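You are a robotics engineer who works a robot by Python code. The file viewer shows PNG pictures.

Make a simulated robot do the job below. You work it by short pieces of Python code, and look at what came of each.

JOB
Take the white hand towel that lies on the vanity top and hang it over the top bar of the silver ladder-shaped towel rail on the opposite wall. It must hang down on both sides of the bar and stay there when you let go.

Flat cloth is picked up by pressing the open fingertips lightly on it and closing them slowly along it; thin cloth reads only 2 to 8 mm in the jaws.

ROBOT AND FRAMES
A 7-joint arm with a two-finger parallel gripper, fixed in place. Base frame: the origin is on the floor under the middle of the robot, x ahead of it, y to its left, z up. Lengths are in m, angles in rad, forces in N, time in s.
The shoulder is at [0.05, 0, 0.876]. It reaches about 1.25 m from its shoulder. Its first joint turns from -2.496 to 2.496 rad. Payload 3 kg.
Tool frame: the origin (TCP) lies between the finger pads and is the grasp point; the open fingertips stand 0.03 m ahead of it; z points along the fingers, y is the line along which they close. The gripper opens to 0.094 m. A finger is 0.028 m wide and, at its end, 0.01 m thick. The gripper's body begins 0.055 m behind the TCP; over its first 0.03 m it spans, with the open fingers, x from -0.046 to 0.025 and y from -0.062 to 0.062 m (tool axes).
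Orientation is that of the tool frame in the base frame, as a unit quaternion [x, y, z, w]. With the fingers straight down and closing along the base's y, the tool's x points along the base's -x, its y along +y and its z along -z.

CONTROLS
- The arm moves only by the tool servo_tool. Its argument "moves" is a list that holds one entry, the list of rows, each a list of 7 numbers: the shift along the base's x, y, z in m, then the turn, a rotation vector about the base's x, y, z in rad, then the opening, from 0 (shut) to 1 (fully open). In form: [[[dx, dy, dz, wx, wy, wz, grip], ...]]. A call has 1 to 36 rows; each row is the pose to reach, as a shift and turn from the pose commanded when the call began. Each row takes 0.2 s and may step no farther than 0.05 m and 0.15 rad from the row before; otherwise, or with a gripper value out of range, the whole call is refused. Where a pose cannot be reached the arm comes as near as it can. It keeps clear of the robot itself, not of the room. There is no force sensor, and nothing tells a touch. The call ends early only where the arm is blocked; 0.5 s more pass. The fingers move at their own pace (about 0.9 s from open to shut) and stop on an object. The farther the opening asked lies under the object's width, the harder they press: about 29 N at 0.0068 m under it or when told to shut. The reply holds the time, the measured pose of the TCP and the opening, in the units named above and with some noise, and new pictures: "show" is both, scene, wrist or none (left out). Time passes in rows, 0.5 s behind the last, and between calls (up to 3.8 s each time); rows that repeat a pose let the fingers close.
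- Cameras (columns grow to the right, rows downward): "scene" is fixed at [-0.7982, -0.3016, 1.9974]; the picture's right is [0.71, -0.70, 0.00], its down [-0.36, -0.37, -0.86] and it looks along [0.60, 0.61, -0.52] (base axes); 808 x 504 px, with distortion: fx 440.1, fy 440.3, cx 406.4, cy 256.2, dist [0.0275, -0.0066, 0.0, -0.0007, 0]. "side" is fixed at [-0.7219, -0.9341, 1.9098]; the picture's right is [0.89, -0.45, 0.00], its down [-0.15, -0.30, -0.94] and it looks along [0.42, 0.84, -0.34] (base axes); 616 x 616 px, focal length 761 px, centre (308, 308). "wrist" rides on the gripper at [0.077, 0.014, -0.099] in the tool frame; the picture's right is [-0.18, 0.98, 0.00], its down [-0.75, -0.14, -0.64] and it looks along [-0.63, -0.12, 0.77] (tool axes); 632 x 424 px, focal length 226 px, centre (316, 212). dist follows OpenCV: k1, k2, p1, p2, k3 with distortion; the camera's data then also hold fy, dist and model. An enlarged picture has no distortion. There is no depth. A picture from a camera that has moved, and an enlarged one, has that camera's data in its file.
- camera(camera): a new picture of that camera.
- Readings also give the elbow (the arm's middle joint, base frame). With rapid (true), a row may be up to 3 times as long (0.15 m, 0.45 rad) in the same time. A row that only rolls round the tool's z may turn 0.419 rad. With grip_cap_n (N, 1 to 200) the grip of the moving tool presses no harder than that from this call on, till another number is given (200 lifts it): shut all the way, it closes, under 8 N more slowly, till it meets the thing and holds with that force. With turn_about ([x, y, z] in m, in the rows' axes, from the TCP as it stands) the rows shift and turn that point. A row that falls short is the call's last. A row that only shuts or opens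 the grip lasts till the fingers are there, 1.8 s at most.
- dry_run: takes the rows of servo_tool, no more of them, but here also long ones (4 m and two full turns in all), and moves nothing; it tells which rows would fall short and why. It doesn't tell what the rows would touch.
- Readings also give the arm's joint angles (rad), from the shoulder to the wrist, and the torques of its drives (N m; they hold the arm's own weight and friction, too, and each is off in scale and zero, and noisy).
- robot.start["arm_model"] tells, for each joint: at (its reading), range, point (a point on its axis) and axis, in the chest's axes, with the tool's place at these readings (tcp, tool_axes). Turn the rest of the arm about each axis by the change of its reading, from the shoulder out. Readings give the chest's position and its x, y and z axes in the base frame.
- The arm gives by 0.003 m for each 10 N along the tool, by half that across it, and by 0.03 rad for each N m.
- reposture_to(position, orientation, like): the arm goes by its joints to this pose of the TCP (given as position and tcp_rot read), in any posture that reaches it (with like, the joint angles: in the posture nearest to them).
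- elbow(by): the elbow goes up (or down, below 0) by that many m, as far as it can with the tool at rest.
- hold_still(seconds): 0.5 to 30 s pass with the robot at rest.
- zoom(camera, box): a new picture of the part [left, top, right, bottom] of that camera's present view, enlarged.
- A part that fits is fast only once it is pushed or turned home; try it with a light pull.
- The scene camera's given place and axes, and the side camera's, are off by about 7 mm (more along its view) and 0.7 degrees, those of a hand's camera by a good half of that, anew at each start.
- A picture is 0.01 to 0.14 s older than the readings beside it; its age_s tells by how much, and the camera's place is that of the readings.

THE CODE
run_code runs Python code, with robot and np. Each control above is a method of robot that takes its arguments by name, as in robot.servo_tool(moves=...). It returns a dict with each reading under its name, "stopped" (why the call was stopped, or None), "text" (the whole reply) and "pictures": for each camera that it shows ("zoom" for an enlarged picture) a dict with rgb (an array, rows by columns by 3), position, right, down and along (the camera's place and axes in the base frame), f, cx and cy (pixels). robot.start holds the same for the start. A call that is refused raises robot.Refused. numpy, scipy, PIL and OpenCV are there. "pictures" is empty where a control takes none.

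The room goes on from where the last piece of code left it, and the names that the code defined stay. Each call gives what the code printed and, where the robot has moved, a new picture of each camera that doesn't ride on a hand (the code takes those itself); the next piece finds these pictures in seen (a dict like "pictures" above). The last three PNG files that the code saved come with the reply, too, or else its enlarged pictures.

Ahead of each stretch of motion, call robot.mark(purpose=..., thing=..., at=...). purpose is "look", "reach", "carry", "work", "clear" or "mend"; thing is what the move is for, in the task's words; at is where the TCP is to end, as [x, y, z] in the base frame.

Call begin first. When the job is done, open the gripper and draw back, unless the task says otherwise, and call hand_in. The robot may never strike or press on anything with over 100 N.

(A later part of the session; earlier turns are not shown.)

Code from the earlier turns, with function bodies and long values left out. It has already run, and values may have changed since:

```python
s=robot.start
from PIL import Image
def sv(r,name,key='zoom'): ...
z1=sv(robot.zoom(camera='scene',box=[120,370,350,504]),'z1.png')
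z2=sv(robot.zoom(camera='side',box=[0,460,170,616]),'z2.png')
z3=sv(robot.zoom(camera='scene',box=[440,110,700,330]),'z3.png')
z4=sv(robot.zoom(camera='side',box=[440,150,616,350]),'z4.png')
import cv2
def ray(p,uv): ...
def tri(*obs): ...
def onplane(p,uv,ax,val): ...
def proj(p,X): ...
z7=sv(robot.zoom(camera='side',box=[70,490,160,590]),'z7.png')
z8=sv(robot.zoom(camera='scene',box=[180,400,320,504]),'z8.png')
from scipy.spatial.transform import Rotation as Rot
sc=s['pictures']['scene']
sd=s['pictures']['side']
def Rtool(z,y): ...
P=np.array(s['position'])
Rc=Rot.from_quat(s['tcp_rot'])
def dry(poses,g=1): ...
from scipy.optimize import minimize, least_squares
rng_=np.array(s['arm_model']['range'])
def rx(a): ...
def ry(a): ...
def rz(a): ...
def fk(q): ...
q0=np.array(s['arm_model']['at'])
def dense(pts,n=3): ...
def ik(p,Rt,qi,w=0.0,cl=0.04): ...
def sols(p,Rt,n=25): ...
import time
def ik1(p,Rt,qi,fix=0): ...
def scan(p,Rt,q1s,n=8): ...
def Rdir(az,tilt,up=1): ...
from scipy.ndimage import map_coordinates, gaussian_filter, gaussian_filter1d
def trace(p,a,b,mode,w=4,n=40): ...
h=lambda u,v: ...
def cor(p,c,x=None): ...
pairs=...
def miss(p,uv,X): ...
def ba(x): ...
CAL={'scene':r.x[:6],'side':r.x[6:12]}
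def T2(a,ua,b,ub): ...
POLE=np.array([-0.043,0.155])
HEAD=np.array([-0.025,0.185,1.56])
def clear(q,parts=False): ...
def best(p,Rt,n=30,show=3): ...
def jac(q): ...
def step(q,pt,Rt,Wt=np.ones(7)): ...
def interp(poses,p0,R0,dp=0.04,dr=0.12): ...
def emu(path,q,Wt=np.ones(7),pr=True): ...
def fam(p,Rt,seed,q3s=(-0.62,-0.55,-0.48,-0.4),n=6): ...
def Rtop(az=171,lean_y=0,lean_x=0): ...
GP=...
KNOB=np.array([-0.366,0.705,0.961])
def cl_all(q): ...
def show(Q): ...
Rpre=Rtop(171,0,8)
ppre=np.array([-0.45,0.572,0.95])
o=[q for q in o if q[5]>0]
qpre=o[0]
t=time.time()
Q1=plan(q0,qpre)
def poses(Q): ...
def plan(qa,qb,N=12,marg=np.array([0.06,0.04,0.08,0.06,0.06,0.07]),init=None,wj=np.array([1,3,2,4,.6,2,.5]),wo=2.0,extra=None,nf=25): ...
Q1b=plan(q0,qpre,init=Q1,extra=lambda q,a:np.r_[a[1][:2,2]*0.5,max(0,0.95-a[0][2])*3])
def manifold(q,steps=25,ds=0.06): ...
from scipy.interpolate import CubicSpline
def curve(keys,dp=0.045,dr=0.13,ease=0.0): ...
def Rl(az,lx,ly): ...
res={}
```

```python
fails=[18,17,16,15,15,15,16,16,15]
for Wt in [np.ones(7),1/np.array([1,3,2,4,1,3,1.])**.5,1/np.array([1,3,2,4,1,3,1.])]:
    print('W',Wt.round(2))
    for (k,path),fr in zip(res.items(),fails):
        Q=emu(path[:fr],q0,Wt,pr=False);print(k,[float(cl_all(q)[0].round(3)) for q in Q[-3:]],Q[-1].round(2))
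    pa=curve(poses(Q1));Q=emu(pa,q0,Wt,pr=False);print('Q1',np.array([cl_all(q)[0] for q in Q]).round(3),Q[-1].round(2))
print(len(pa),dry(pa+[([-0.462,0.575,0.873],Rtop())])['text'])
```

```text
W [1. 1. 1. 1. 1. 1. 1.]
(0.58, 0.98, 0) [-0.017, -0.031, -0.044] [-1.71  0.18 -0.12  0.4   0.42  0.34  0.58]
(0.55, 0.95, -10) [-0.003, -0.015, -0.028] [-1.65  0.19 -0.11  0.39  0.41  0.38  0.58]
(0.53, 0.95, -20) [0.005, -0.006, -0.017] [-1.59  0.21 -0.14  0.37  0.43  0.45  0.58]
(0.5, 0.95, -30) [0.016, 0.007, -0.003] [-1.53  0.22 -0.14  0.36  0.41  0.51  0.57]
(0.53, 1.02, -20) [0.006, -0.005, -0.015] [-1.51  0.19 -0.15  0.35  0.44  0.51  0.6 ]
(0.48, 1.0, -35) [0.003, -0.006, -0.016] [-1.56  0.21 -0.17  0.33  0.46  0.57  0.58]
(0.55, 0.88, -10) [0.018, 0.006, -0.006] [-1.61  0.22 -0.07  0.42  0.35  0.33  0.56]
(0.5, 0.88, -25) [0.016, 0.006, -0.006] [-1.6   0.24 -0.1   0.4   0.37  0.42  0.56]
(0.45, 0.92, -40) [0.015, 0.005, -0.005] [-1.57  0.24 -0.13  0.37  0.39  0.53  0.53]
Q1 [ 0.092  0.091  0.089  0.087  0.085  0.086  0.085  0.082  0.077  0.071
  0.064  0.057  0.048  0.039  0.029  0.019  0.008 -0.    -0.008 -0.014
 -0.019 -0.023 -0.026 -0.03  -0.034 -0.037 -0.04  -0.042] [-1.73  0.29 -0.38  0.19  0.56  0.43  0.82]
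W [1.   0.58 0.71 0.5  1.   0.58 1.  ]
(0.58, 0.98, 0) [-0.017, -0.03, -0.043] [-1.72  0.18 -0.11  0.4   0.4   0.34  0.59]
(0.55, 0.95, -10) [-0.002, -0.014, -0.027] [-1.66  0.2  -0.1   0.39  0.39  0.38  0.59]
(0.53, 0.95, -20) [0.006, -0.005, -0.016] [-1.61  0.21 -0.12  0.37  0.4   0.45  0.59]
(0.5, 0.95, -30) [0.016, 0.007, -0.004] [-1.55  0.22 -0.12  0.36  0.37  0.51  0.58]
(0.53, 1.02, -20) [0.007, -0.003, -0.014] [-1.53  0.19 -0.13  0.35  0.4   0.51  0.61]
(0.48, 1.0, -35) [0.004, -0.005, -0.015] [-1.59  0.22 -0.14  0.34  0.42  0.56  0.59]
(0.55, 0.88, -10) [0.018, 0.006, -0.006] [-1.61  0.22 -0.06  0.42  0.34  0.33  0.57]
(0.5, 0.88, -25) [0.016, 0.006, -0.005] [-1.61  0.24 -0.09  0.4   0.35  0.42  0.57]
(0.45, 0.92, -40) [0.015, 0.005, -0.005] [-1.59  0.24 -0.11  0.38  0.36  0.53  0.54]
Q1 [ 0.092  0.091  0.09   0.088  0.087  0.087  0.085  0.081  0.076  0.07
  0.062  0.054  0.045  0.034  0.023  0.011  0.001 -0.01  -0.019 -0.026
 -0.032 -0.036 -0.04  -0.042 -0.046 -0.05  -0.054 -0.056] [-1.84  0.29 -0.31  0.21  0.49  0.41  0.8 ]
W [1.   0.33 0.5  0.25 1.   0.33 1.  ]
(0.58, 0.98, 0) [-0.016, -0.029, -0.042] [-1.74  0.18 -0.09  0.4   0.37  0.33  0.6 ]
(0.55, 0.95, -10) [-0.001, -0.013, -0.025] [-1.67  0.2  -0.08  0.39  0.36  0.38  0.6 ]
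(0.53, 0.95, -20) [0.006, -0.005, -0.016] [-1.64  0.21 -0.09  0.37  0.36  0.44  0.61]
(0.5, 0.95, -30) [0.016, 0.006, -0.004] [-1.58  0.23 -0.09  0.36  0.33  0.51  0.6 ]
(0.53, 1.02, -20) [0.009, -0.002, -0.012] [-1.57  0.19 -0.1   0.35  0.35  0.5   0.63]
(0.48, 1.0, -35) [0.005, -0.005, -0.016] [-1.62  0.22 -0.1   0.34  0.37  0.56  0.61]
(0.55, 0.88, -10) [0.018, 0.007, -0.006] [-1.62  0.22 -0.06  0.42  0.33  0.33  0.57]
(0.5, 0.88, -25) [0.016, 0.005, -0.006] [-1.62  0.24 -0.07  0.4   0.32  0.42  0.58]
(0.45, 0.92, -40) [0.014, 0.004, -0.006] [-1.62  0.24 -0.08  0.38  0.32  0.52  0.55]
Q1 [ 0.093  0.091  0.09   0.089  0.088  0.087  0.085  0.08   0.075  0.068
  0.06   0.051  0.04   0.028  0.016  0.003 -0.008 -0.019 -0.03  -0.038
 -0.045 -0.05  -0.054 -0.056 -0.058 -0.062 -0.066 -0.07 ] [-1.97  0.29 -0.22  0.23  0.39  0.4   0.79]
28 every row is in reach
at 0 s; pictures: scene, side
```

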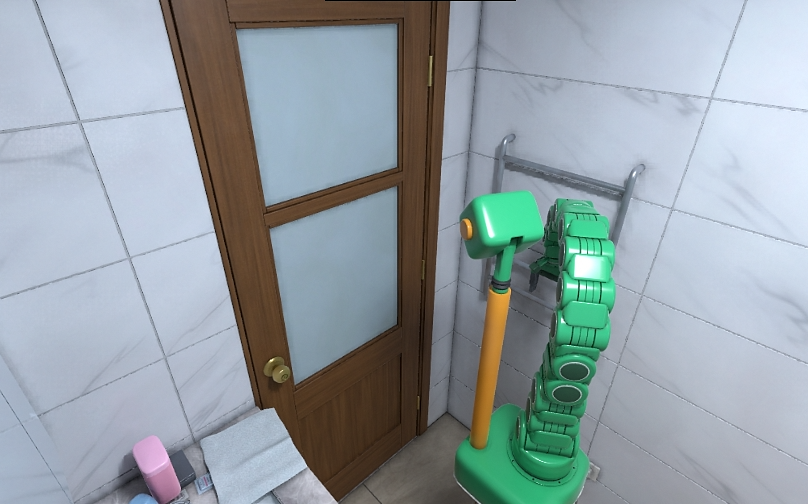

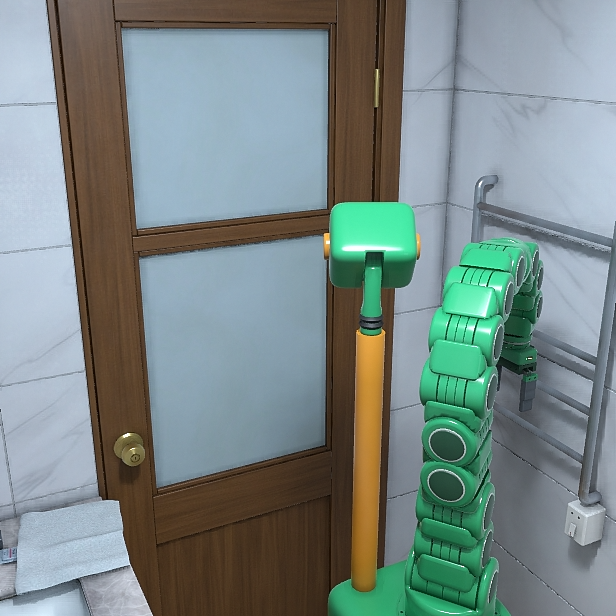

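```python
gr=([-0.462,0.575,0.873],Rtop())
for lam in [0.9,0.8,0.7,0.6,0.5,0.35,0.2]:
    Qb=lam*Q1+(1-lam)*Q1b;pa=curve(poses(Qb));print(lam,len(pa),dry(pa+[gr])['text'][:90],np.array([cl_all(q) for q in Qb]).min(0).round(3),min(p[2] for p,_ in pa).round(3),np.degrees(np.arccos(-max(R.as_matrix()[2,2] for _,R in pa))).round())
for nm,p,Rt in [('A',[0.505,0.31,1.72],Rdir(0,0)),('A2',[0.505,0.31,1.58],Rdir(0,0)),('A3',[0.43,0.31,1.49],Rdir(0,0)),('B30',[0.51,0.30,1.92],Rdir(0,-0.52)),('B40',[0.515,0.30,1.93],Rdir(0,-0.7)),('B50',[0.52,0.30,1.96],Rdir(0,-0.87))]:
    print(nm);best(p,Rt,n=8,show=2)
```

```text
0.9 27 every row is in reach [0.036 0.042 0.046 0.062 0.057 0.054] 0.843 65.0
0.8 26 every row is in reach [0.036 0.041 0.029 0.061 0.058 0.065] 0.88 58.0
0.7 25 every row is in reach [0.036 0.04  0.02  0.061 0.059 0.075] 0.92 51.0
0.6 25 every row is in reach [0.036 0.038 0.012 0.06  0.059 0.081] 0.95 44.0
0.5 25 every row is in reach [0.036 0.037 0.008 0.059 0.064 0.081] 0.95 38.0
0.35 25 every row is in reach [0.036 0.036 0.015 0.059 0.065 0.081] 0.95 28.0
0.2 27 every row is in reach [0.036 0.035 0.031 0.057 0.065 0.081] 0.95 18.0
A
   [ 0.2   0.22 -0.37 -0.26  2.85 -0.65 -1.09] [0.096, 0.101, 0.14]
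   [-0.45  0.31 -0.26 -0.29  2.25 -0.63 -1.49] [0.096, 0.112, 0.14]
A2
   [-1.8  -0.12  0.4   0.4  -2.46  0.6   2.79] [0.096, 0.08, 0.14]
   [-0.02 -0.13 -0.48  0.33  0.6   0.19  1.98] [-0.067, -0.026, 0.14]
A3
   [-1.41 -0.09  0.1   0.5  -1.77  0.5  -3.  ] [0.073, -0.009, 0.215]
   [-0.47 -0.16 -0.63  0.43  0.53  0.17  2.16] [-0.013, 0.001, 0.215]
B30
B40
   [-0.28  0.16 -0.18 -0.02 -0.89  0.25  2.28] [0.096, 0.103, 0.094]
   [ 2.18 -0.23 -0.03  0.1   1.99  0.23  1.88] [0.08, 0.124, 0.094]
B50
at 0 s; pictures: scene, side
```

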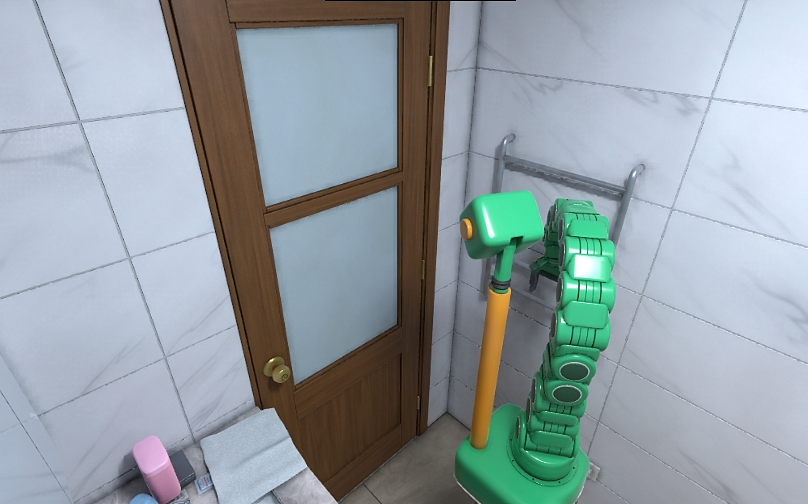

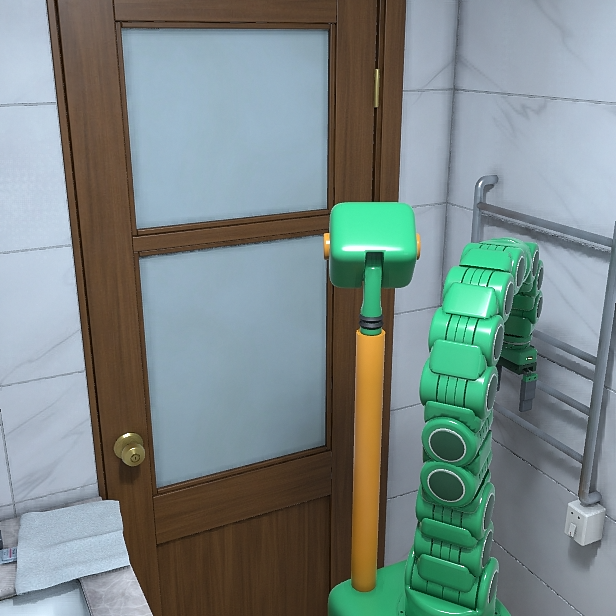

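```python
cands={}
for lam,sh in [(0.7,0.04),(0.6,0.05),(0.5,0.05),(0.35,0.045),(0.7,0.055),(0.5,0.065)]:
    Qb=lam*Q1+(1-lam)*Q1b;ks=poses(Qb);n=len(ks)
    ks=[(p-np.array([0,sh*np.exp(-((i-7.6)/3.0)**2)*(0<i<n-1),0]),R) for i,(p,R) in enumerate(ks)]
    ks[0]=(P,Rc);pa=curve(ks,ease=1);cands[(lam,sh)]=pa
    Qs=np.array([step(q,p,R)[0] for q,(p,R) in zip(Qb,ks)])
    print(lam,sh,len(pa),dry(pa+[gr])['text'][:90],np.array([cl_all(q) for q in Qs]).min(0).round(3))
```

```text
0.7 0.04 27 would fall short: row 18, 19, 20, 21, 22, 23, 24, 25, 26, 27, 28 (row 18: the arm would me [0.013 0.04  0.059 0.061 0.064 0.075]
0.6 0.05 26 would fall short: row 16, 17, 18, 19, 20, 21, 22, 23, 24, 25, 26, 27 (row 16: the arm woul [-0.006  0.038  0.061  0.06   0.065  0.081]
0.5 0.05 26 would fall short: row 17, 18, 19, 20, 21, 22, 23, 24, 25, 26, 27 (row 17: the arm would me [-0.018  0.037  0.057  0.059  0.065  0.081]
0.35 0.045 27 would fall short: row 17, 18, 19, 20, 21, 22, 23, 24, 25, 26, 27, 28 (row 17: the arm woul [-0.033  0.036  0.059  0.059  0.065  0.081]
0.7 0.055 27 would fall short: row 17, 18, 19, 20, 21, 22, 23, 24, 25, 26, 27, 28 (row 17: the arm woul [-0.007  0.04   0.073  0.061  0.065  0.075]
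0.5 0.065 26 would fall short: row 16, 17, 18, 19, 20, 21, 22, 23, 24, 25, 26, 27 (row 16: the arm woul [-0.04   0.037  0.072  0.059  0.065  0.081]
at 0 s; pictures: scene, side
```

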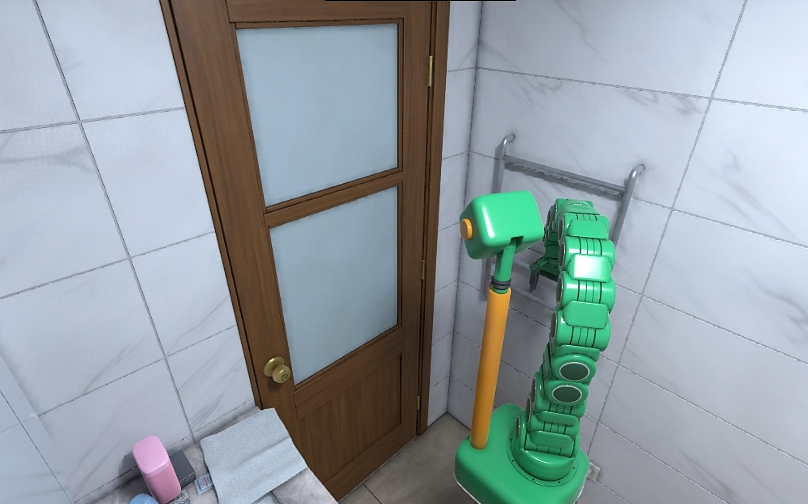

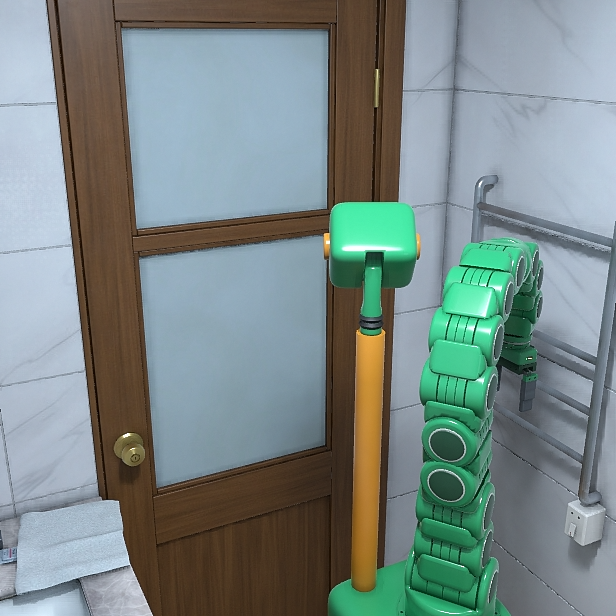

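```python
print('door pts',T2(sc,h(528,430),sd,h(267,474)),T2(sc,h(806,364),sd,h(660,455)),T2(sc,h(455,45),sd,h(229,40)),T2(sc,h(596,836),sd,h(314,1090)))
for lam in [0.25,0.2,0.15,0.1]:
    Qb=lam*Q1+(1-lam)*Q1b;ks=poses(Qb);ks[0]=(P,Rc);pa=curve(ks,ease=1);cands[lam]=pa
    print(lam,len(pa),dry(pa+[gr])['text'][:90],np.array([cl_all(q) for q in Qb]).min(0).round(3))
for p,R in cands[0.2]: print(p.round(3),R.as_matrix()[:,2].round(2),R.as_matrix()[:,0].round(2))
```

```text
door pts (array([-0.3122,  0.7533,  1.483 ]), [0.0002, 0.0002]) (array([0.1789, 0.7197, 1.4604]), [0.001, 0.001]) (array([-0.3137,  0.7651,  1.9442]), [0.0013, 0.0013]) (array([-0.305 ,  0.7748,  0.6354]), [0.0044, 0.0044])
0.25 28 every row is in reach [0.036 0.035 0.026 0.058 0.065 0.081]
0.2 29 every row is in reach [0.036 0.035 0.031 0.057 0.065 0.081]
0.15 29 would fall short: row 18 (row 18: the arm would meet the robot's body; short by 0.018 m an [0.036 0.035 0.035 0.057 0.065 0.081]
0.1 30 would fall short: row 18 (row 18: the arm would meet the robot's body; short by 0.016 m an [0.036 0.034 0.039 0.057 0.065 0.081]
[0.353 0.233 1.186] [-0.02 -0.01 -1.  ] [-1.    0.02  0.02]
[0.351 0.263 1.183] [-0.07 -0.02 -1.  ] [-1.    0.05  0.07]
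[0.347 0.306 1.178] [-0.13 -0.05 -0.99] [-0.99  0.1   0.13]
[0.34  0.348 1.171] [-0.18 -0.08 -0.98] [-0.98  0.14  0.16]
[0.328 0.389 1.163] [-0.21 -0.11 -0.97] [-0.96  0.19  0.19]
[0.312 0.428 1.155] [-0.23 -0.14 -0.96] [-0.95  0.23  0.2 ]
[0.291 0.465 1.149] [-0.25 -0.16 -0.96] [-0.95  0.25  0.2 ]
[0.264 0.499 1.144] [-0.25 -0.17 -0.95] [-0.94  0.25  0.21]
[0.234 0.53  1.14 ] [-0.26 -0.17 -0.95] [-0.95  0.24  0.21]
[0.2   0.557 1.139] [-0.26 -0.17 -0.95] [-0.95  0.21  0.23]
[0.162 0.579 1.14 ] [-0.27 -0.16 -0.95] [-0.96  0.15  0.24]
[0.123 0.596 1.142] [-0.26 -0.15 -0.95] [-0.96  0.08  0.25]
[0.081 0.608 1.145] [-0.26 -0.14 -0.96] [-0.96 -0.01  0.26]
[0.039 0.615 1.146] [-0.25 -0.13 -0.96] [-0.96 -0.12  0.27]
[-1.000e-03  6.160e-01  1.146e+00] [-0.24 -0.14 -0.96] [-0.93 -0.24  0.27]
[-0.034  0.614  1.144] [-0.23 -0.15 -0.96] [-0.89 -0.36  0.26]
[-0.065  0.61   1.141] [-0.21 -0.15 -0.97] [-0.84 -0.47  0.26]
[-0.093  0.605  1.135] [-0.19 -0.16 -0.97] [-0.78 -0.58  0.25]
[-0.122  0.6    1.127] [-0.18 -0.17 -0.97] [-0.7  -0.67  0.24]
[-0.153  0.594  1.117] [-0.16 -0.17 -0.97] [-0.61 -0.76  0.23]
[-0.188  0.588  1.103] [-0.14 -0.17 -0.97] [-0.51 -0.83  0.22]
[-0.226  0.582  1.086] [-0.13 -0.16 -0.98] [-0.41 -0.89  0.2 ]
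[-0.265  0.578  1.066] [-0.12 -0.15 -0.98] [-0.33 -0.93  0.18]
[-0.303  0.575  1.045] [-0.12 -0.13 -0.98] [-0.26 -0.95  0.16]
[-0.34   0.574  1.023] [-0.12 -0.11 -0.99] [-0.22 -0.97  0.13]
[-0.376  0.573  1.   ] [-0.13 -0.08 -0.99] [-0.19 -0.98  0.1 ]
[-0.412  0.572  0.976] [-0.13 -0.03 -0.99] [-0.17 -0.98  0.06]
[-0.437  0.572  0.959] [-0.14  0.   -0.99] [-0.16 -0.99  0.02]
[-0.45   0.572  0.95 ] [-0.14  0.02 -0.99] [-0.16 -0.99  0.  ]
at 0 s; pictures: scene, side
```

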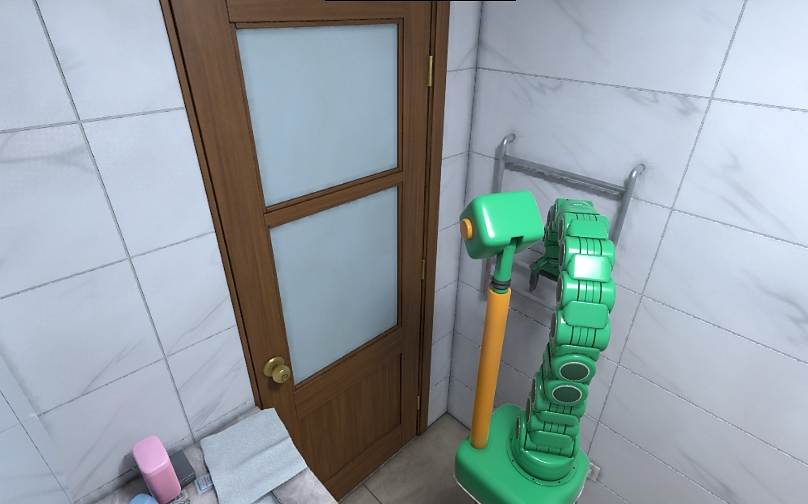

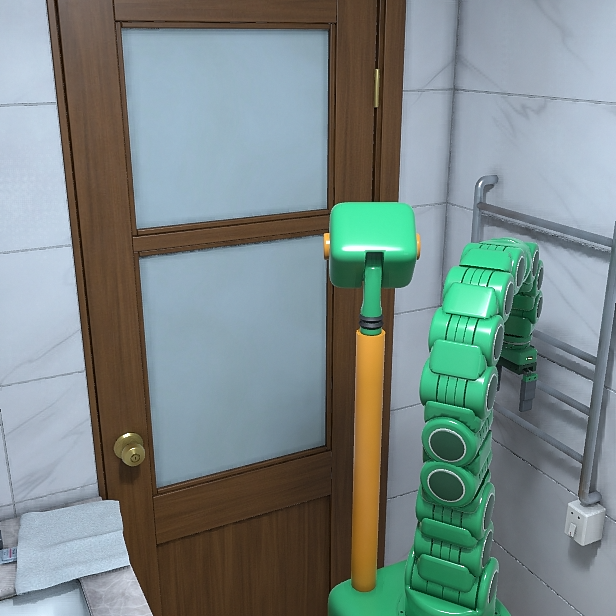

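```python
def rows_of(path,g):
    gs=np.broadcast_to(g,(len(path),))
    return [[float(v) for v in list(np.array(p)-P)+list((R*Rc.inv()).as_rotvec())+[gi]] for (p,R),gi in zip(path,gs)]
LOG=[]
def go(path,g,show='wrist',**kw):
    global P,Rc,qn,last
    r=robot.servo_tool(moves=[rows_of(path,g)],show=show,**kw);last=r;LOG.append(r)
    print(r['text']);print('stopped',r['stopped'])
    pm=np.array(r['position']);Rm=Rot.from_quat(r['tcp_rot']);qn=np.array(r['joint angles'])
    if np.linalg.norm(pm-path[-1][0])<0.008 and (Rm*path[-1][1].inv()).magnitude()<0.05: P,Rc=np.array(path[-1][0],float),path[-1][1]
    else: P,Rc=pm,Rm;print('!! not at the last row')
    print('clear',cl_all(qn).round(3))
    if 'wrist' in r['pictures']: Image.fromarray(r['pictures']['wrist']['rgb']).resize((1264,848),Image.LANCZOS).save('w.png')
    return r
pa=cands[0.25]
robot.mark(purpose='reach',thing='white hand towel',at=[-0.45,0.572,0.95])
r1=go(pa,np.clip(np.linspace(1.4,0.65,len(pa)),0.745,1))
```

```text
time_s: 6.9
position: [-0.4495, 0.5717, 0.9502]
tcp_rot: [-0.649, 0.757, 0.051, -0.046]
grip_width: 0.07
joint angles: [-1.386, 0.326, -0.55, 0.066, 0.597, 0.494, 1.004]
joint torques: [1.38, -13.53, 10.8, -5.09, 0.18, 0.17, -0.03]
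elbow: [-0.2153, 0.3982, 1.2408]
joints allow a turn about the tool's z of: [0.0, -4.189]
chest position: [0.0007, 0.0002, 0.9611]
chest axes: [[1.0, -0.0001, 0.0], [0.0001, 1.0, -0.0001], [0.0, 0.0001, 1.0]]
stopped None
clear [0.006 0.2   0.103 0.354 0.064 0.082]
at 7 s; pictures: scene, side, w.png
```

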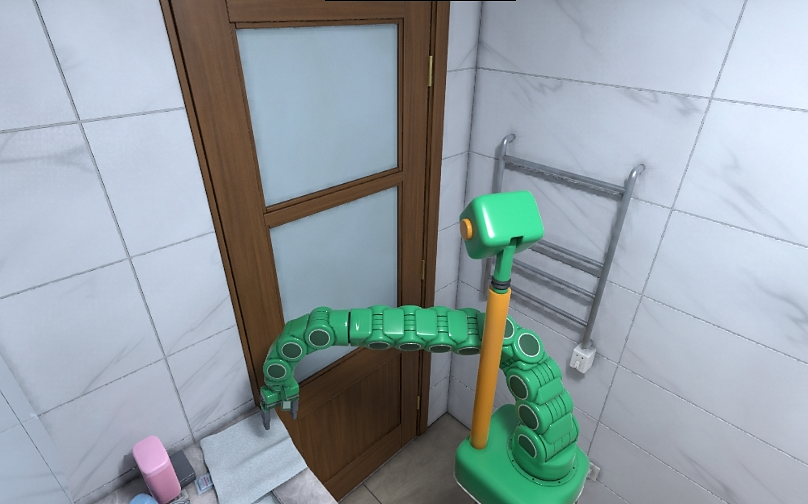

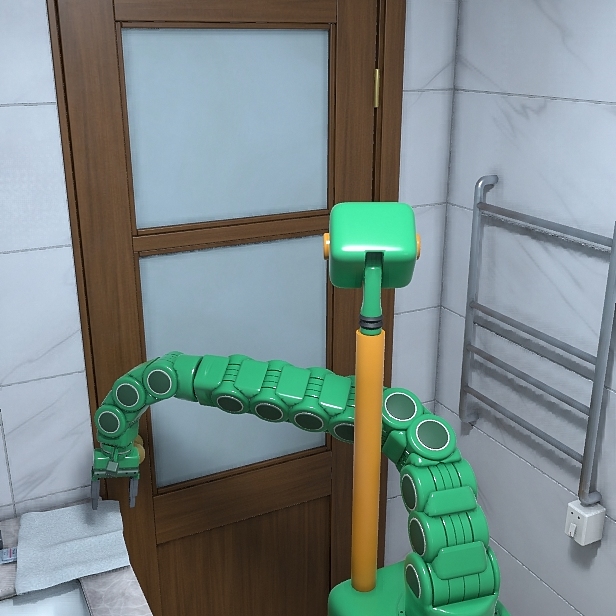

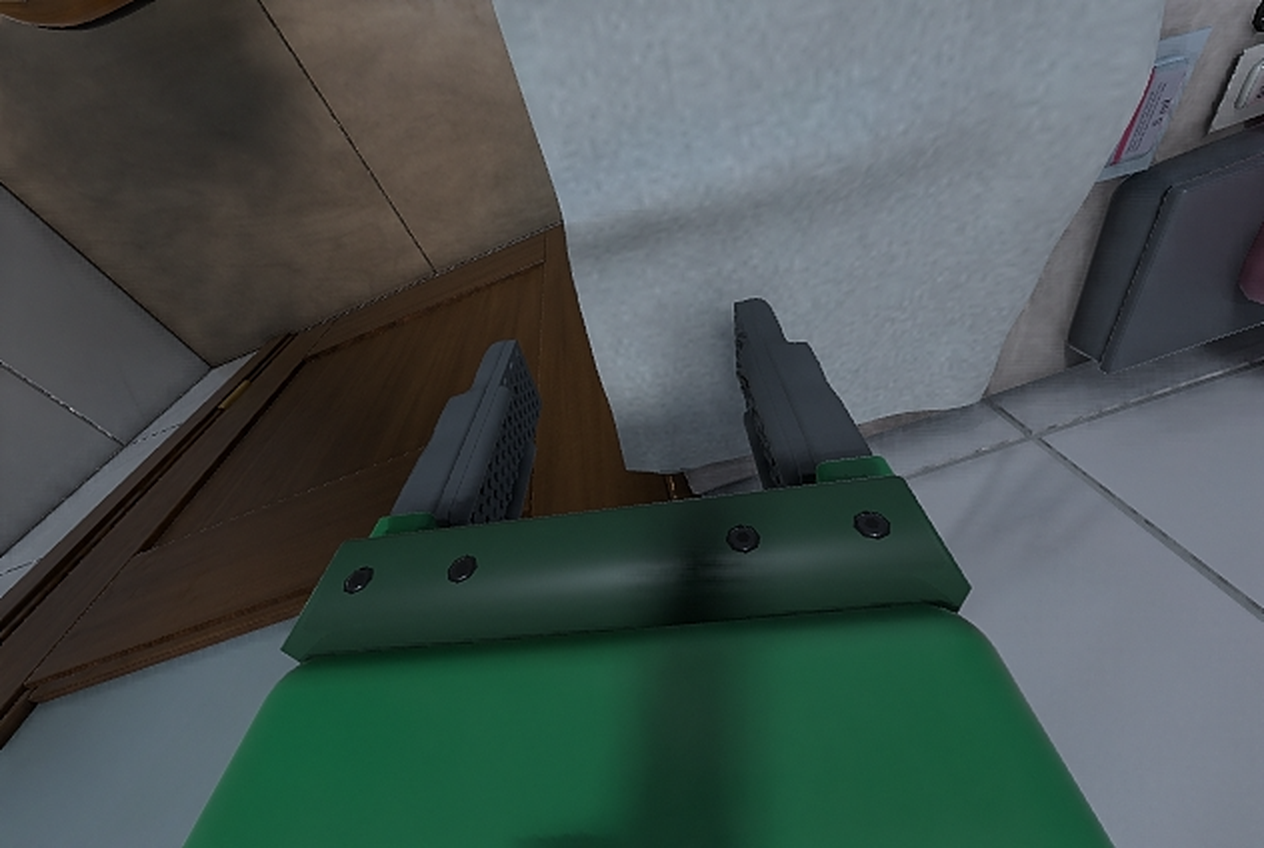

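```python
w1=r1['pictures']['wrist'];P1,R1=np.array(r1['position']),Rot.from_quat(r1['tcp_rot'])
a1=sv(robot.zoom(camera='scene',box=[230,385,330,475]),'a1.png')
a2=sv(robot.zoom(camera='side',box=[60,470,165,575]),'a2.png')
def tips(p,R,w):
    return {(sx,sy,k):p+R.apply([sx*0.014,sy*(w/2+k*0.01),0.03]) for sx in(1,-1) for sy in(1,-1) for k in(0,1)}
for nm,p in(('a1',cor(a1,'scene')),('a2',cor(a2,'side')),('w',w1)):
    k=2 if nm=='w' else 1
    im=cv2.resize(p['rgb'],None,fx=k,fy=k,interpolation=cv2.INTER_CUBIC)
    for key,X in tips(P1,R1,0.07).items():
        u=(proj(p,X)+.5)*k-.5;cv2.circle(im,tuple(np.round(u).astype(int)),2,(255,0,0),-1)
    if nm=='w':
        for X in [[-0.4116,0.6950,0.848],[-0.632,0.7367,0.8509],[-0.4376,0.5517,0.8651],[-0.4458,0.7445,0.8415]]:
            u=(proj(p,X)+.5)*k-.5;cv2.circle(im,tuple(np.round(u).astype(int)),3,(255,255,0),-1)
    Image.fromarray(im).save(nm+'.png')
```

```text
at 7 s; pictures: a1.png, a2.png, w.png
```

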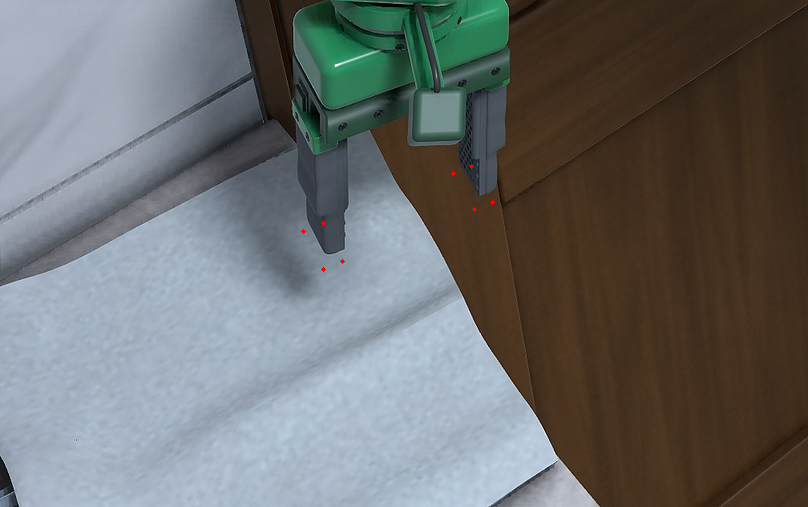

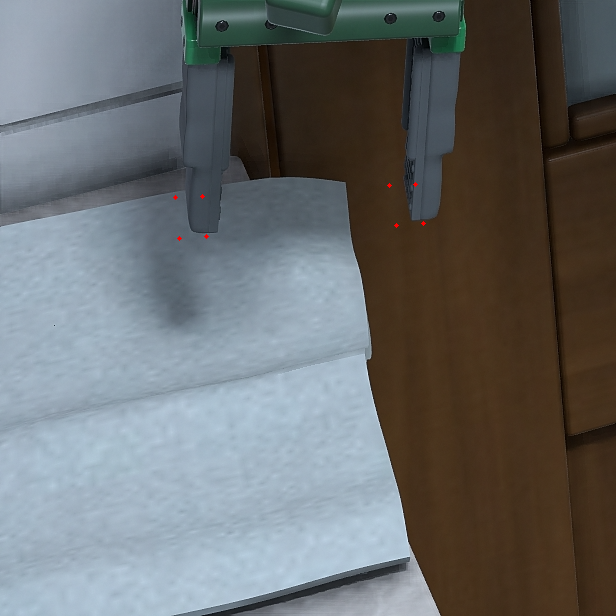

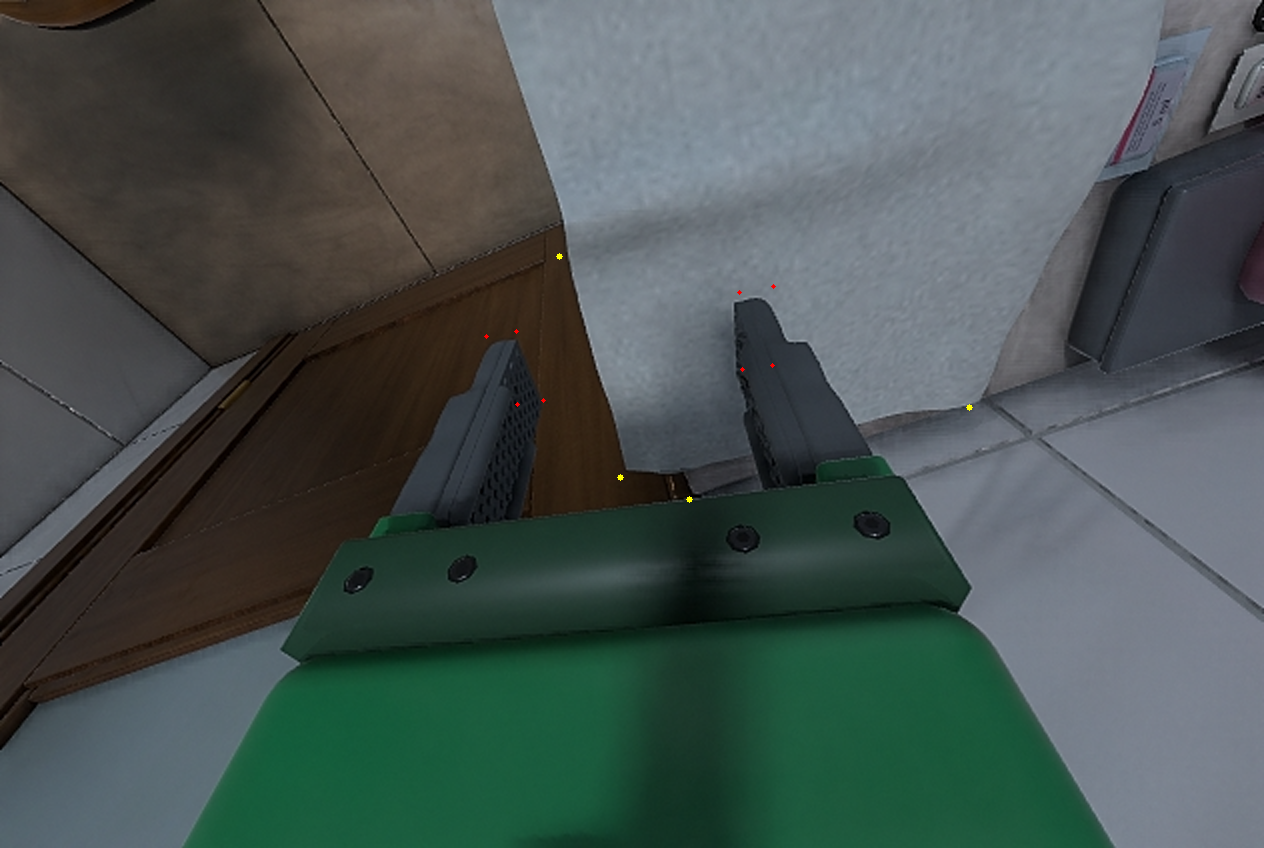

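```python
print('tips tri',[ (R1.inv().apply(T2(a1,ua,a2,ub)[0]-P1)).round(4) for ua,ub in [((335,252),(204,232)),((487,193),(425,219))]])
scr=[((343,126),(222,25),(872,524)),((378,114),(271,24),(743,538)),((467,83),(390,18),(461,568)),((495,71),(438,16),(357,579))]
print('screws',[(R1.inv().apply(T2(a1,ua,a2,ub)[0]-P1)).round(4) for ua,ub,_ in scr])
wpairs=[((z8,(518,41)),(z7,(332,68)),h(626,470)),((z8,(597,182)),(z7,(353,245)),h(563,222)),((z1,(278,266)),(z2,(77,250)),h(981,402)),((z1,(259,404)),None,h(1212,29))]
def wcor(p,R,x):
    return cor(p,None,np.r_[R.apply(x[:3]),R.apply(x[3:])])
def ba2(x):
    C={'scene':x[:6],'side':x[6:12]};out=list(ba(x[:13]));xw=x[13:19];sx,sz,y1,y2,tx=x[19:24]
    out+=list(xw[:3]/0.007)+list(xw[3:]/0.004);W=wcor(w1,R1,xw);A=cor(a1,'scene',C['scene']);B=cor(a2,'side',C['side'])
    for (ua,ub,uw),yy in zip(scr,(y1,y2,-y2,-y1)):
        X=P1+R1.apply([sx,yy,sz]);out+=list(miss(A,ua,X)/0.0007)+list(miss(B,ub,X)/0.0007)+list(miss(W,h(*uw),X)/0.0005)
    for ua,ub,uw,sy in [((335,252),(204,232),(752,298),1),((487,193),(425,219),(504,341),-1)]:
        X=P1+R1.apply([tx,sy*0.0395,0.0295]);out+=list(miss(A,ua,X)/0.001)+list(miss(B,ub,X)/0.001)+list(miss(W,h(*uw),X)/0.001)
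    out.append((tx-0.0125)/0.001)
    for a,b,uw in wpairs:
        if b is None: continue
        ob=[(cor(a[0],'scene',C['scene']),a[1]),(cor(b[0],'side',C['side']),b[1]),(W,uw)]
        Am=np.zeros((3,3));bm=np.zeros(3)
        for p,uv in ob:
            o,d=ray(p,uv);M=np.eye(3)-np.outer(d,d);Am+=M;bm+=M@o
        X=np.linalg.solve(Am,bm)
        for p,uv in ob: out+=list(miss(p,uv,X)/0.002)
    return np.array(out)
r=least_squares(ba2,np.r_[CAL['scene'],CAL['side'],0.052,np.zeros(6),0.025,-0.06,0.045,0.025,0.0125],loss='soft_l1',x_scale=0.01)
x=r.x;CAL={'scene':x[:6],'side':x[6:12]};XW=x[13:19]
print(np.degrees(x[:3]),x[3:6],np.degrees(x[6:9]),x[9:13],np.degrees(x[13:16]),x[16:]);print(r.fun[-82:].round(1))
for (a,ua),(b,ub) in pairs: print(ua,T2(a,ua,b,ub))
print('barR',T2(z3,(538,188),z4,(617,290)))
print('sink corner',T2(z8,(512,437),z7,(97,545)))
for uv in [(680,326),(790,465)]: print(onplane(cor(z8,'scene'),uv,2,0.837))
for uv in [(402,455),(468,612)]: print(onplane(cor(z7,'side'),uv,2,0.837))
```

```text
tips tri [array([0.0018, 0.0346, 0.0358]), array([ 0.0017, -0.0475,  0.0361])]
screws [array([ 0.012 ,  0.0331, -0.0586]), array([ 0.012 ,  0.0154, -0.0581]), array([ 0.0171, -0.028 , -0.0618]), array([ 0.012 , -0.0458, -0.0583])]
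[-0.06729519 -0.90013674  0.43328092] [-0.00628783 -0.00257925  0.00625067] [ 0.23134216 -0.07690039 -0.15493457] [-0.00376124 -0.00176505 -0.00206412  0.05607927] [ 0.25908787  0.09010855 -0.05152629] [ 0.00197498  0.00204938 -0.00323915  0.0213084  -0.06298447  0.03926306
  0.02174427  0.01233153]
[-0.2 -0.4 -0.4  0.1 -0.2 -0.2 -0.1  0.   0.1 -0.1 -0.1 -0.1  0.1  0.2
  0.3 -0.4  0.   0.1 -2.9  1.6  0.3  0.3 -0.1  0.   0.2 -0.1  0.1 -0.1
 -0.3 -0.3  0.1  0.   0.1 -0.1  0.1  0.1  1.5 -0.7 -0.1  1.5 -0.1  0.3
  1.1 -0.2 -0.4 -0.4  0.1 -0.  -1.4  0.7  0.6 -0.3 -0.2 -0.2 -0.2  0.
 -0.   0.  -0.1  0.  -0.   0.1  0.   0.   0.2 -0.7 -0.5 -0.2  0.3  0.4
  0.   0.4  0.1  0.2  0.2  0.2 -0.1 -0.  -0.  -0.1 -0.2 -0.2]
(236.75, 28.75) (array([-0.3089,  0.7437,  1.9327]), [0.0003, 0.0003])
(477.25, 66.75) (array([0.5476, 0.7301, 1.7881]), [0.0014, 0.0014])
(468.75, 151.25) (array([0.5432, 0.7308, 1.4894]), [0.0013, 0.0013])
(251, 109) (array([0.498 , 0.5452, 1.5186]), [0.0011, 0.0011])
(274, 62) (array([0.5538, 0.5513, 1.5786]), [0.0005, 0.0005])
(539, 153) (array([-0.4188,  0.6857,  0.8544]), [0.0002, 0.0002])
(656, 360) (array([-0.456 ,  0.4383,  0.8535]), [0.0, 0.0])
(278, 266) (array([-0.6383,  0.7282,  0.8567]), [0.0003, 0.0003])
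(479, 147) (array([-0.453 ,  0.7349,  0.8482]), [0.0002, 0.0002])
(574, 45) (array([-0.3731,  0.675 ,  0.966 ]), [0.0001, 0.0001])
(597, 182) (array([-0.4443,  0.5441,  0.8705]), [0.0001, 0.0001])
(518, 41) (array([-0.4185,  0.6883,  0.8524]), [0.0001, 0.0001])
(680, 326) (array([-0.4554,  0.4405,  0.8513]), [0.0001, 0.0001])
(436, 33) (array([-0.4522,  0.7373,  0.846 ]), [0.0003, 0.0003])
barR (array([0.4964, 0.1079, 1.521 ]), [0.0002, 0.0002])
sink corner (array([-0.5574,  0.4512,  0.8458]), [0.0009, 0.0009])
[-0.4509  0.4498  0.837 ]
[-0.4536  0.3363  0.837 ]
[-0.4498  0.4629  0.837 ]
[-0.4508  0.3723  0.837 ]
at 7 s; pictures: none, as the robot has not moved
```

```python
W1=wcor(w1,R1,XW)
for uv,z in [((495,5),0.856),((530,120),0.862),((563,222),0.870),((572,280),0.855),((598,370),0.853),((626,470),0.853)]: print(onplane(W1,h(*uv),2,z))
Rg=Rtop(171.5);pg=np.array([-0.4715,0.568,0.886])
pa=curve([(P,Rc),([-0.466,0.569,0.915],Rtop(171.3,0,2.5)),(pg,Rg)],dp=0.022,dr=0.05,ease=1)
d=dry(pa+[(pg-[0,0,0.012],Rg)],0.745)['text'];print(len(pa),d)
if d.startswith('every'):
    robot.mark(purpose='reach',thing='white hand towel',at=[float(v) for v in pg])
    r2=go(pa,0.745)
    b1=sv(robot.zoom(camera='scene',box=[230,405,330,495]),'b1.png')
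    b2=sv(robot.zoom(camera='side',box=[60,480,165,585]),'b2.png')
```

```text
[-0.4516  0.4754  0.856 ]
[-0.4483  0.5058  0.862 ]
[-0.4455  0.5384  0.87  ]
[-0.4375  0.5653  0.855 ]
[-0.4302  0.6141  0.853 ]
[-0.4188  0.6876  0.853 ]
6 every row is in reach
time_s: 8.6
position: [-0.4707, 0.5702, 0.8859]
tcp_rot: [-0.654, 0.757, 0.003, 0.001]
grip_width: 0.07
joint angles: [-1.567, 0.401, -0.489, 0.051, 0.302, 0.524, 1.091]
joint torques: [1.07, -10.94, 3.86, 1.3, 0.05, 0.91, -0.03]
elbow: [-0.2549, 0.4145, 1.1916]
joints allow a turn about the tool's z of: [0.0, -4.189]
chest position: [0.0007, 0.0002, 0.9611]
chest axes: [[1.0, -0.0001, 0.0], [0.0001, 1.0, -0.0001], [0.0, 0.0001, 1.0]]
stopped None
clear [0.003 0.251 0.105 0.379 0.067 0.012]
at 9 s; pictures: scene, side, w.png, b1.png, b2.png
```

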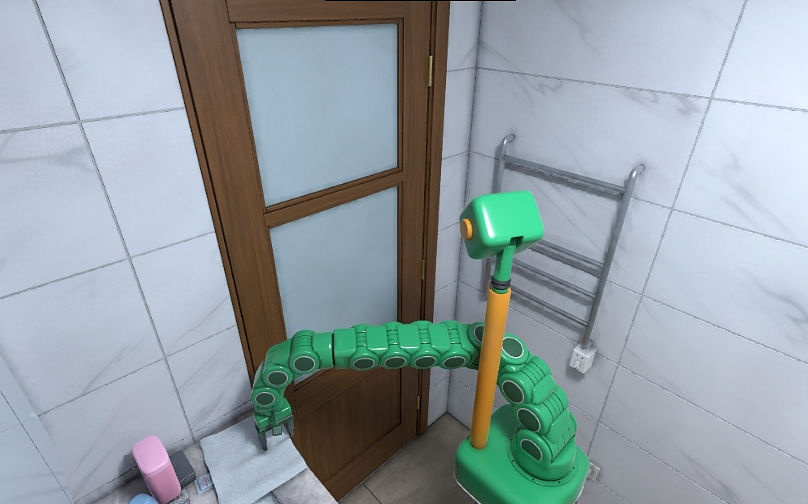

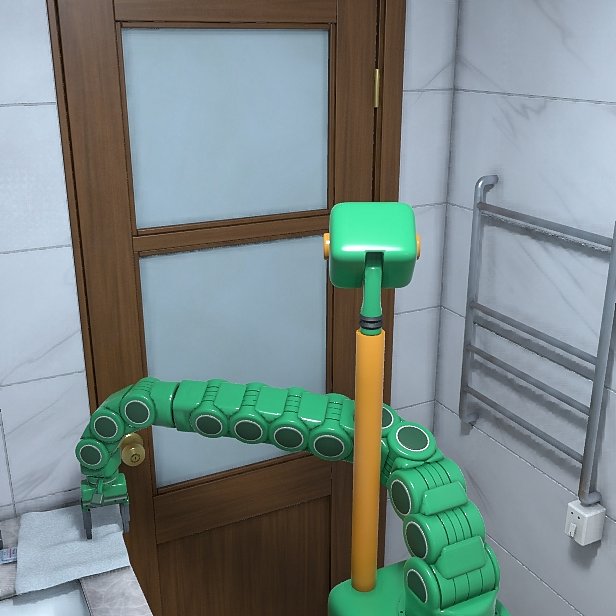

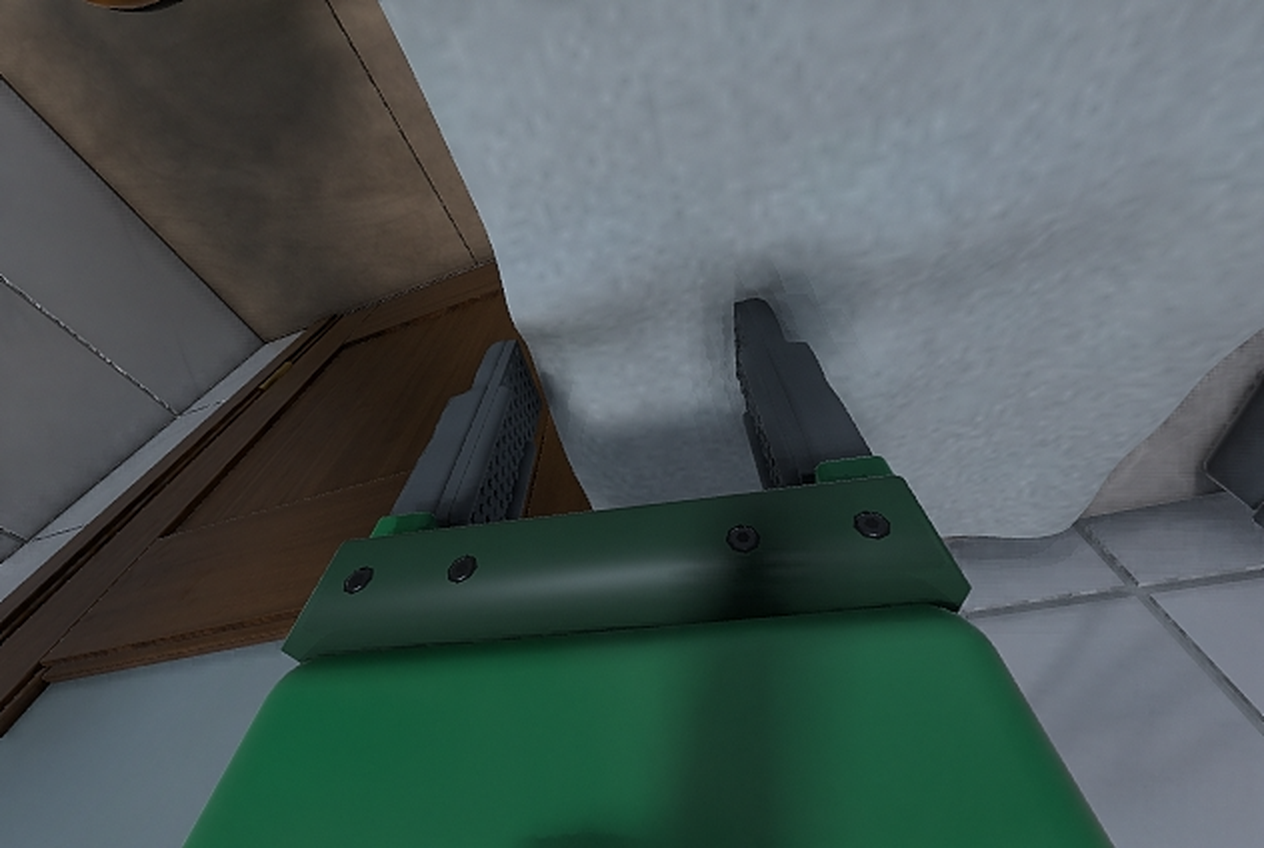

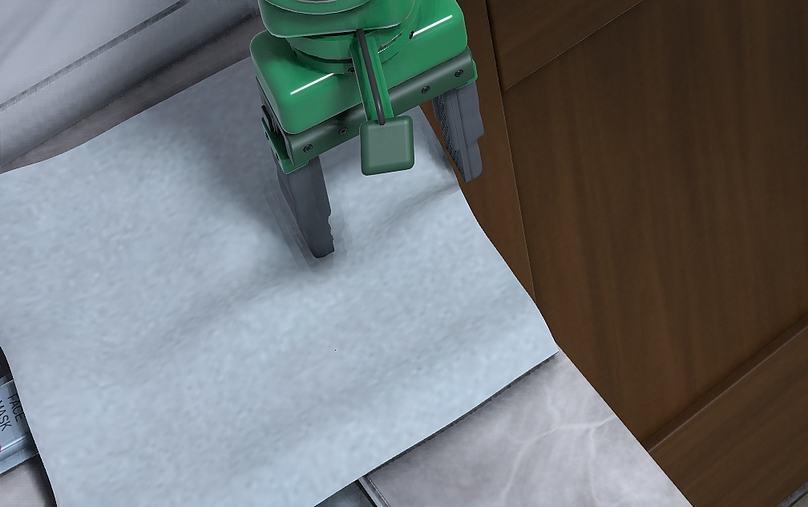

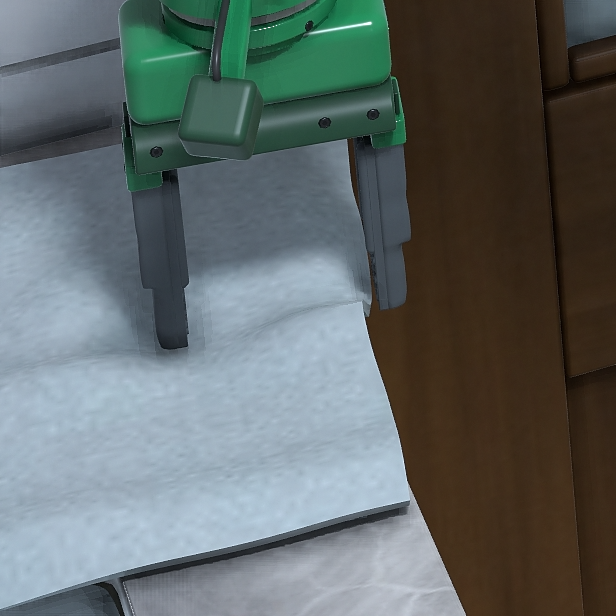

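```python
def grav(q,m=0.35,mh=0.8):
    def U(q):
        p,R,pts=fk(q);return 9.81*(m*((pts[1:-2,2]+pts[2:-1,2])/2).sum()+mh*(pts[-2,2]*0.7+pts[-1,2]*0.3))
    return np.array([(U(q+d)-U(q-d))/2e-5 for d in np.eye(7)*1e-5])
for rr in (s,r1,r2):
    q=np.array(rr['joint angles']);print(np.array(rr['joint torques']),grav(q).round(2),'Jz',jac(q)[2][2].round(2))
w2=r2['pictures']['wrist'];P2,R2=np.array(r2['position']),Rot.from_quat(r2['tcp_rot']);W2=wcor(w2,R2,XW)
def ortho(p,z,xs,ys):
    X,Y=np.meshgrid(xs,ys);V=np.stack([X,Y,np.full_like(X,z)],-1)-p['position'];d=V@p['along']
    return cv2.remap(p['rgb'],(p['cx']+p['f']*(V@p['right'])/d).astype(np.float32),(p['cy']+p['f']*(V@p['down'])/d).astype(np.float32),cv2.INTER_CUBIC)
xs=np.arange(-0.70,-0.40,0.001);ys=np.arange(0.76,0.42,-0.001)
def sweep(pa_,pb_,zs=np.arange(0.835,0.885,0.001),sig=8):
    C=[]
    for z in zs:
        A,B=[ortho(p,z,xs,ys).astype(float).mean(2) for p in(pa_,pb_)]
        A,B=[gaussian_filter(I,0.8)-gaussian_filter(I,3) for I in(A,B)];A,B=np.clip(A,-4,4),np.clip(B,-4,4)
        C.append(gaussian_filter(A*B,sig)/np.sqrt(gaussian_filter(A*A,sig)*gaussian_filter(B*B,sig)+1e-6))
    C=np.array(C);return zs[C.argmax(0)],C.max(0)
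for nm,(u,v) in {'start':(cor(z8,'scene'),W1),'now':(cor(b1,'scene'),cor(b2,'side'))}.items():
    Z,C=sweep(u,v);print(nm,'x',xs[60:270:20].round(2))
    for i in range(60,320,15): print(round(ys[i],3),' '.join('%4d'%round(Z[i,j]*1000) if C[i,j]>0.45 else '   .' for j in range(60,270,20)))
```

```text
[ 1.48 -9.53  0.11 -4.49  0.04 -0.23 -0.01] [  0.   -24.15   0.08 -29.94  -0.    -2.04   0.  ] Jz [ 0.   -1.14  0.   -1.39 -0.   -0.14  0.  ]
[  1.38 -13.53  10.8   -5.09   0.18   0.17  -0.03] [  0.   -42.76  16.4  -30.23   0.18  -2.73   0.  ] Jz [ 0.   -1.31  0.64 -1.44  0.02 -0.23  0.  ]
[  1.07 -10.94   3.86   1.3    0.05   0.91  -0.03] [  0.   -51.25   9.68 -32.6   -0.    -2.26   0.  ] Jz [ 0.   -1.58  0.36 -1.48 -0.   -0.16  0.  ]
start x [-0.64 -0.62 -0.6  -0.58 -0.56 -0.54 -0.52 -0.5  -0.48 -0.46 -0.44]
0.7  855    .  876  857    .    .    .    .    .  850  850
0.685  856  858  885    .    .    .    .    .    .    .  856
0.67    .  857  856  855    .    .    .    .    .  858  856
0.655  859    .  856  855    .    .    .    .  858  859  859
0.64    .  857  856  856  856    .    .    .  857  860  859
0.625    .    .  856  856  856  856    .    .  858  860  859
0.61    .    .  857  856  856  857    .    .  858  860  860
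0.595    .  858  857  856  857  857  857  858  859  860  860
0.58    .    .  857    .    .  858  858  858  860  861  860
0.565    .  862  862  863  866  867  861  861  861  862  861
0.55    .  860    .  863  865  866  867  868  869  869  865
0.535    .    .    .  858  858  858    .    .  869  869  871
0.52    .    .    .    .    .  857  857  858  859  860  860
0.505    .    .    .    .    .    .    .  857  858  859  858
0.49    .    .    .    .    .    .    .    .    .  859  858
0.475    .    .    .    .    .    .    .    .    .    .    .
0.46    .    .    .    .    .    .    .    .    .    .    .
0.445    .    .    .    .    .    .    .    .    .    .    .
now x [-0.64 -0.62 -0.6  -0.58 -0.56 -0.54 -0.52 -0.5  -0.48 -0.46 -0.44]
0.7    .    .    .    .    .  858  858    .    .    .    .
0.685    .    .    .    .    .  857  857    .    .    .    .
0.67    .    .    .    .    .  856  856    .    .    .    .
0.655    .    .    .    .    .  856  856  856    .    .    .
0.64    .    .    .    .    .  857  836    .    .    .    .
0.625    .    .    .    .    .  859    .    .    .    .    .
0.61    .    .    .    .    .  860    .    .    .    .    .
0.595    .    .    .    .    .  858  856    .  856    .    .
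0.58    .    .    .    .  858  857  860    .  857    .  854
0.565    .    .    .    .  863  862  856  855  858  861  859
0.55    .    .    .    .  863  862  857  856  862  865  855
0.535    .    .    .    .  857  857  856  856  861  866  858
0.52    .    .    .    .  856  855  855  856  857  859  859
0.505    .    .    .    .  856  856  856  856  857  857  856
0.49    .    .    .    .  858  857  857  857  857  858  856
0.475    .    .    .  861  861  860  859  859  859  859  859
0.46    .    .    .    .  860  860  860  861  861  862  861
0.445    .    .    .    .  852  853  854  854  855  857  854
at 9 s; pictures: none, as the robot has not moved
```

```python
print('before',[(R1.inv().apply(T2(a1,ua,a2,ub)[0]-P1)).round(4) for ua,ub in [((343,126),(222,25)),((467,83),(390,18)),((495,71),(438,16))]])
print('now',[(R2.inv().apply(T2(b1,ua,b2,ub)[0]-P2)).round(4) for ua,ub in [((307,148),(156,151)),((424,90),(324,122)),((459,73),(373,114))]])
print('tips',T2(b1,(324,256),b2,(175,347)),T2(b1,(473,179),b2,(393,307)))
c1=sv(robot.zoom(camera='side',box=[75,510,140,575]),'c1.png')
c2=sv(robot.zoom(camera='wrist',box=[220,100,440,250]),'c2.png')
rr=robot.camera(camera='wrist');print(rr['text'])
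c3=sv(robot.zoom(camera='scene',box=[450,290,600,400]),'c3.png')
```

```text
before [array([ 0.0207,  0.0392, -0.0629]), array([ 0.0255, -0.0218, -0.066 ]), array([ 0.0205, -0.0395, -0.0625])]
now [array([ 0.0217,  0.0405, -0.0627]), array([ 0.0215, -0.0204, -0.0623]), array([ 0.0222, -0.0387, -0.0626])]
tips (array([-0.5139,  0.5647,  0.8549]), [0.0005, 0.0005]) (array([-0.4333,  0.5526,  0.8544]), [0.0005, 0.0005])
taken
at 9 s; pictures: c1.png, c2.png, c3.png
```

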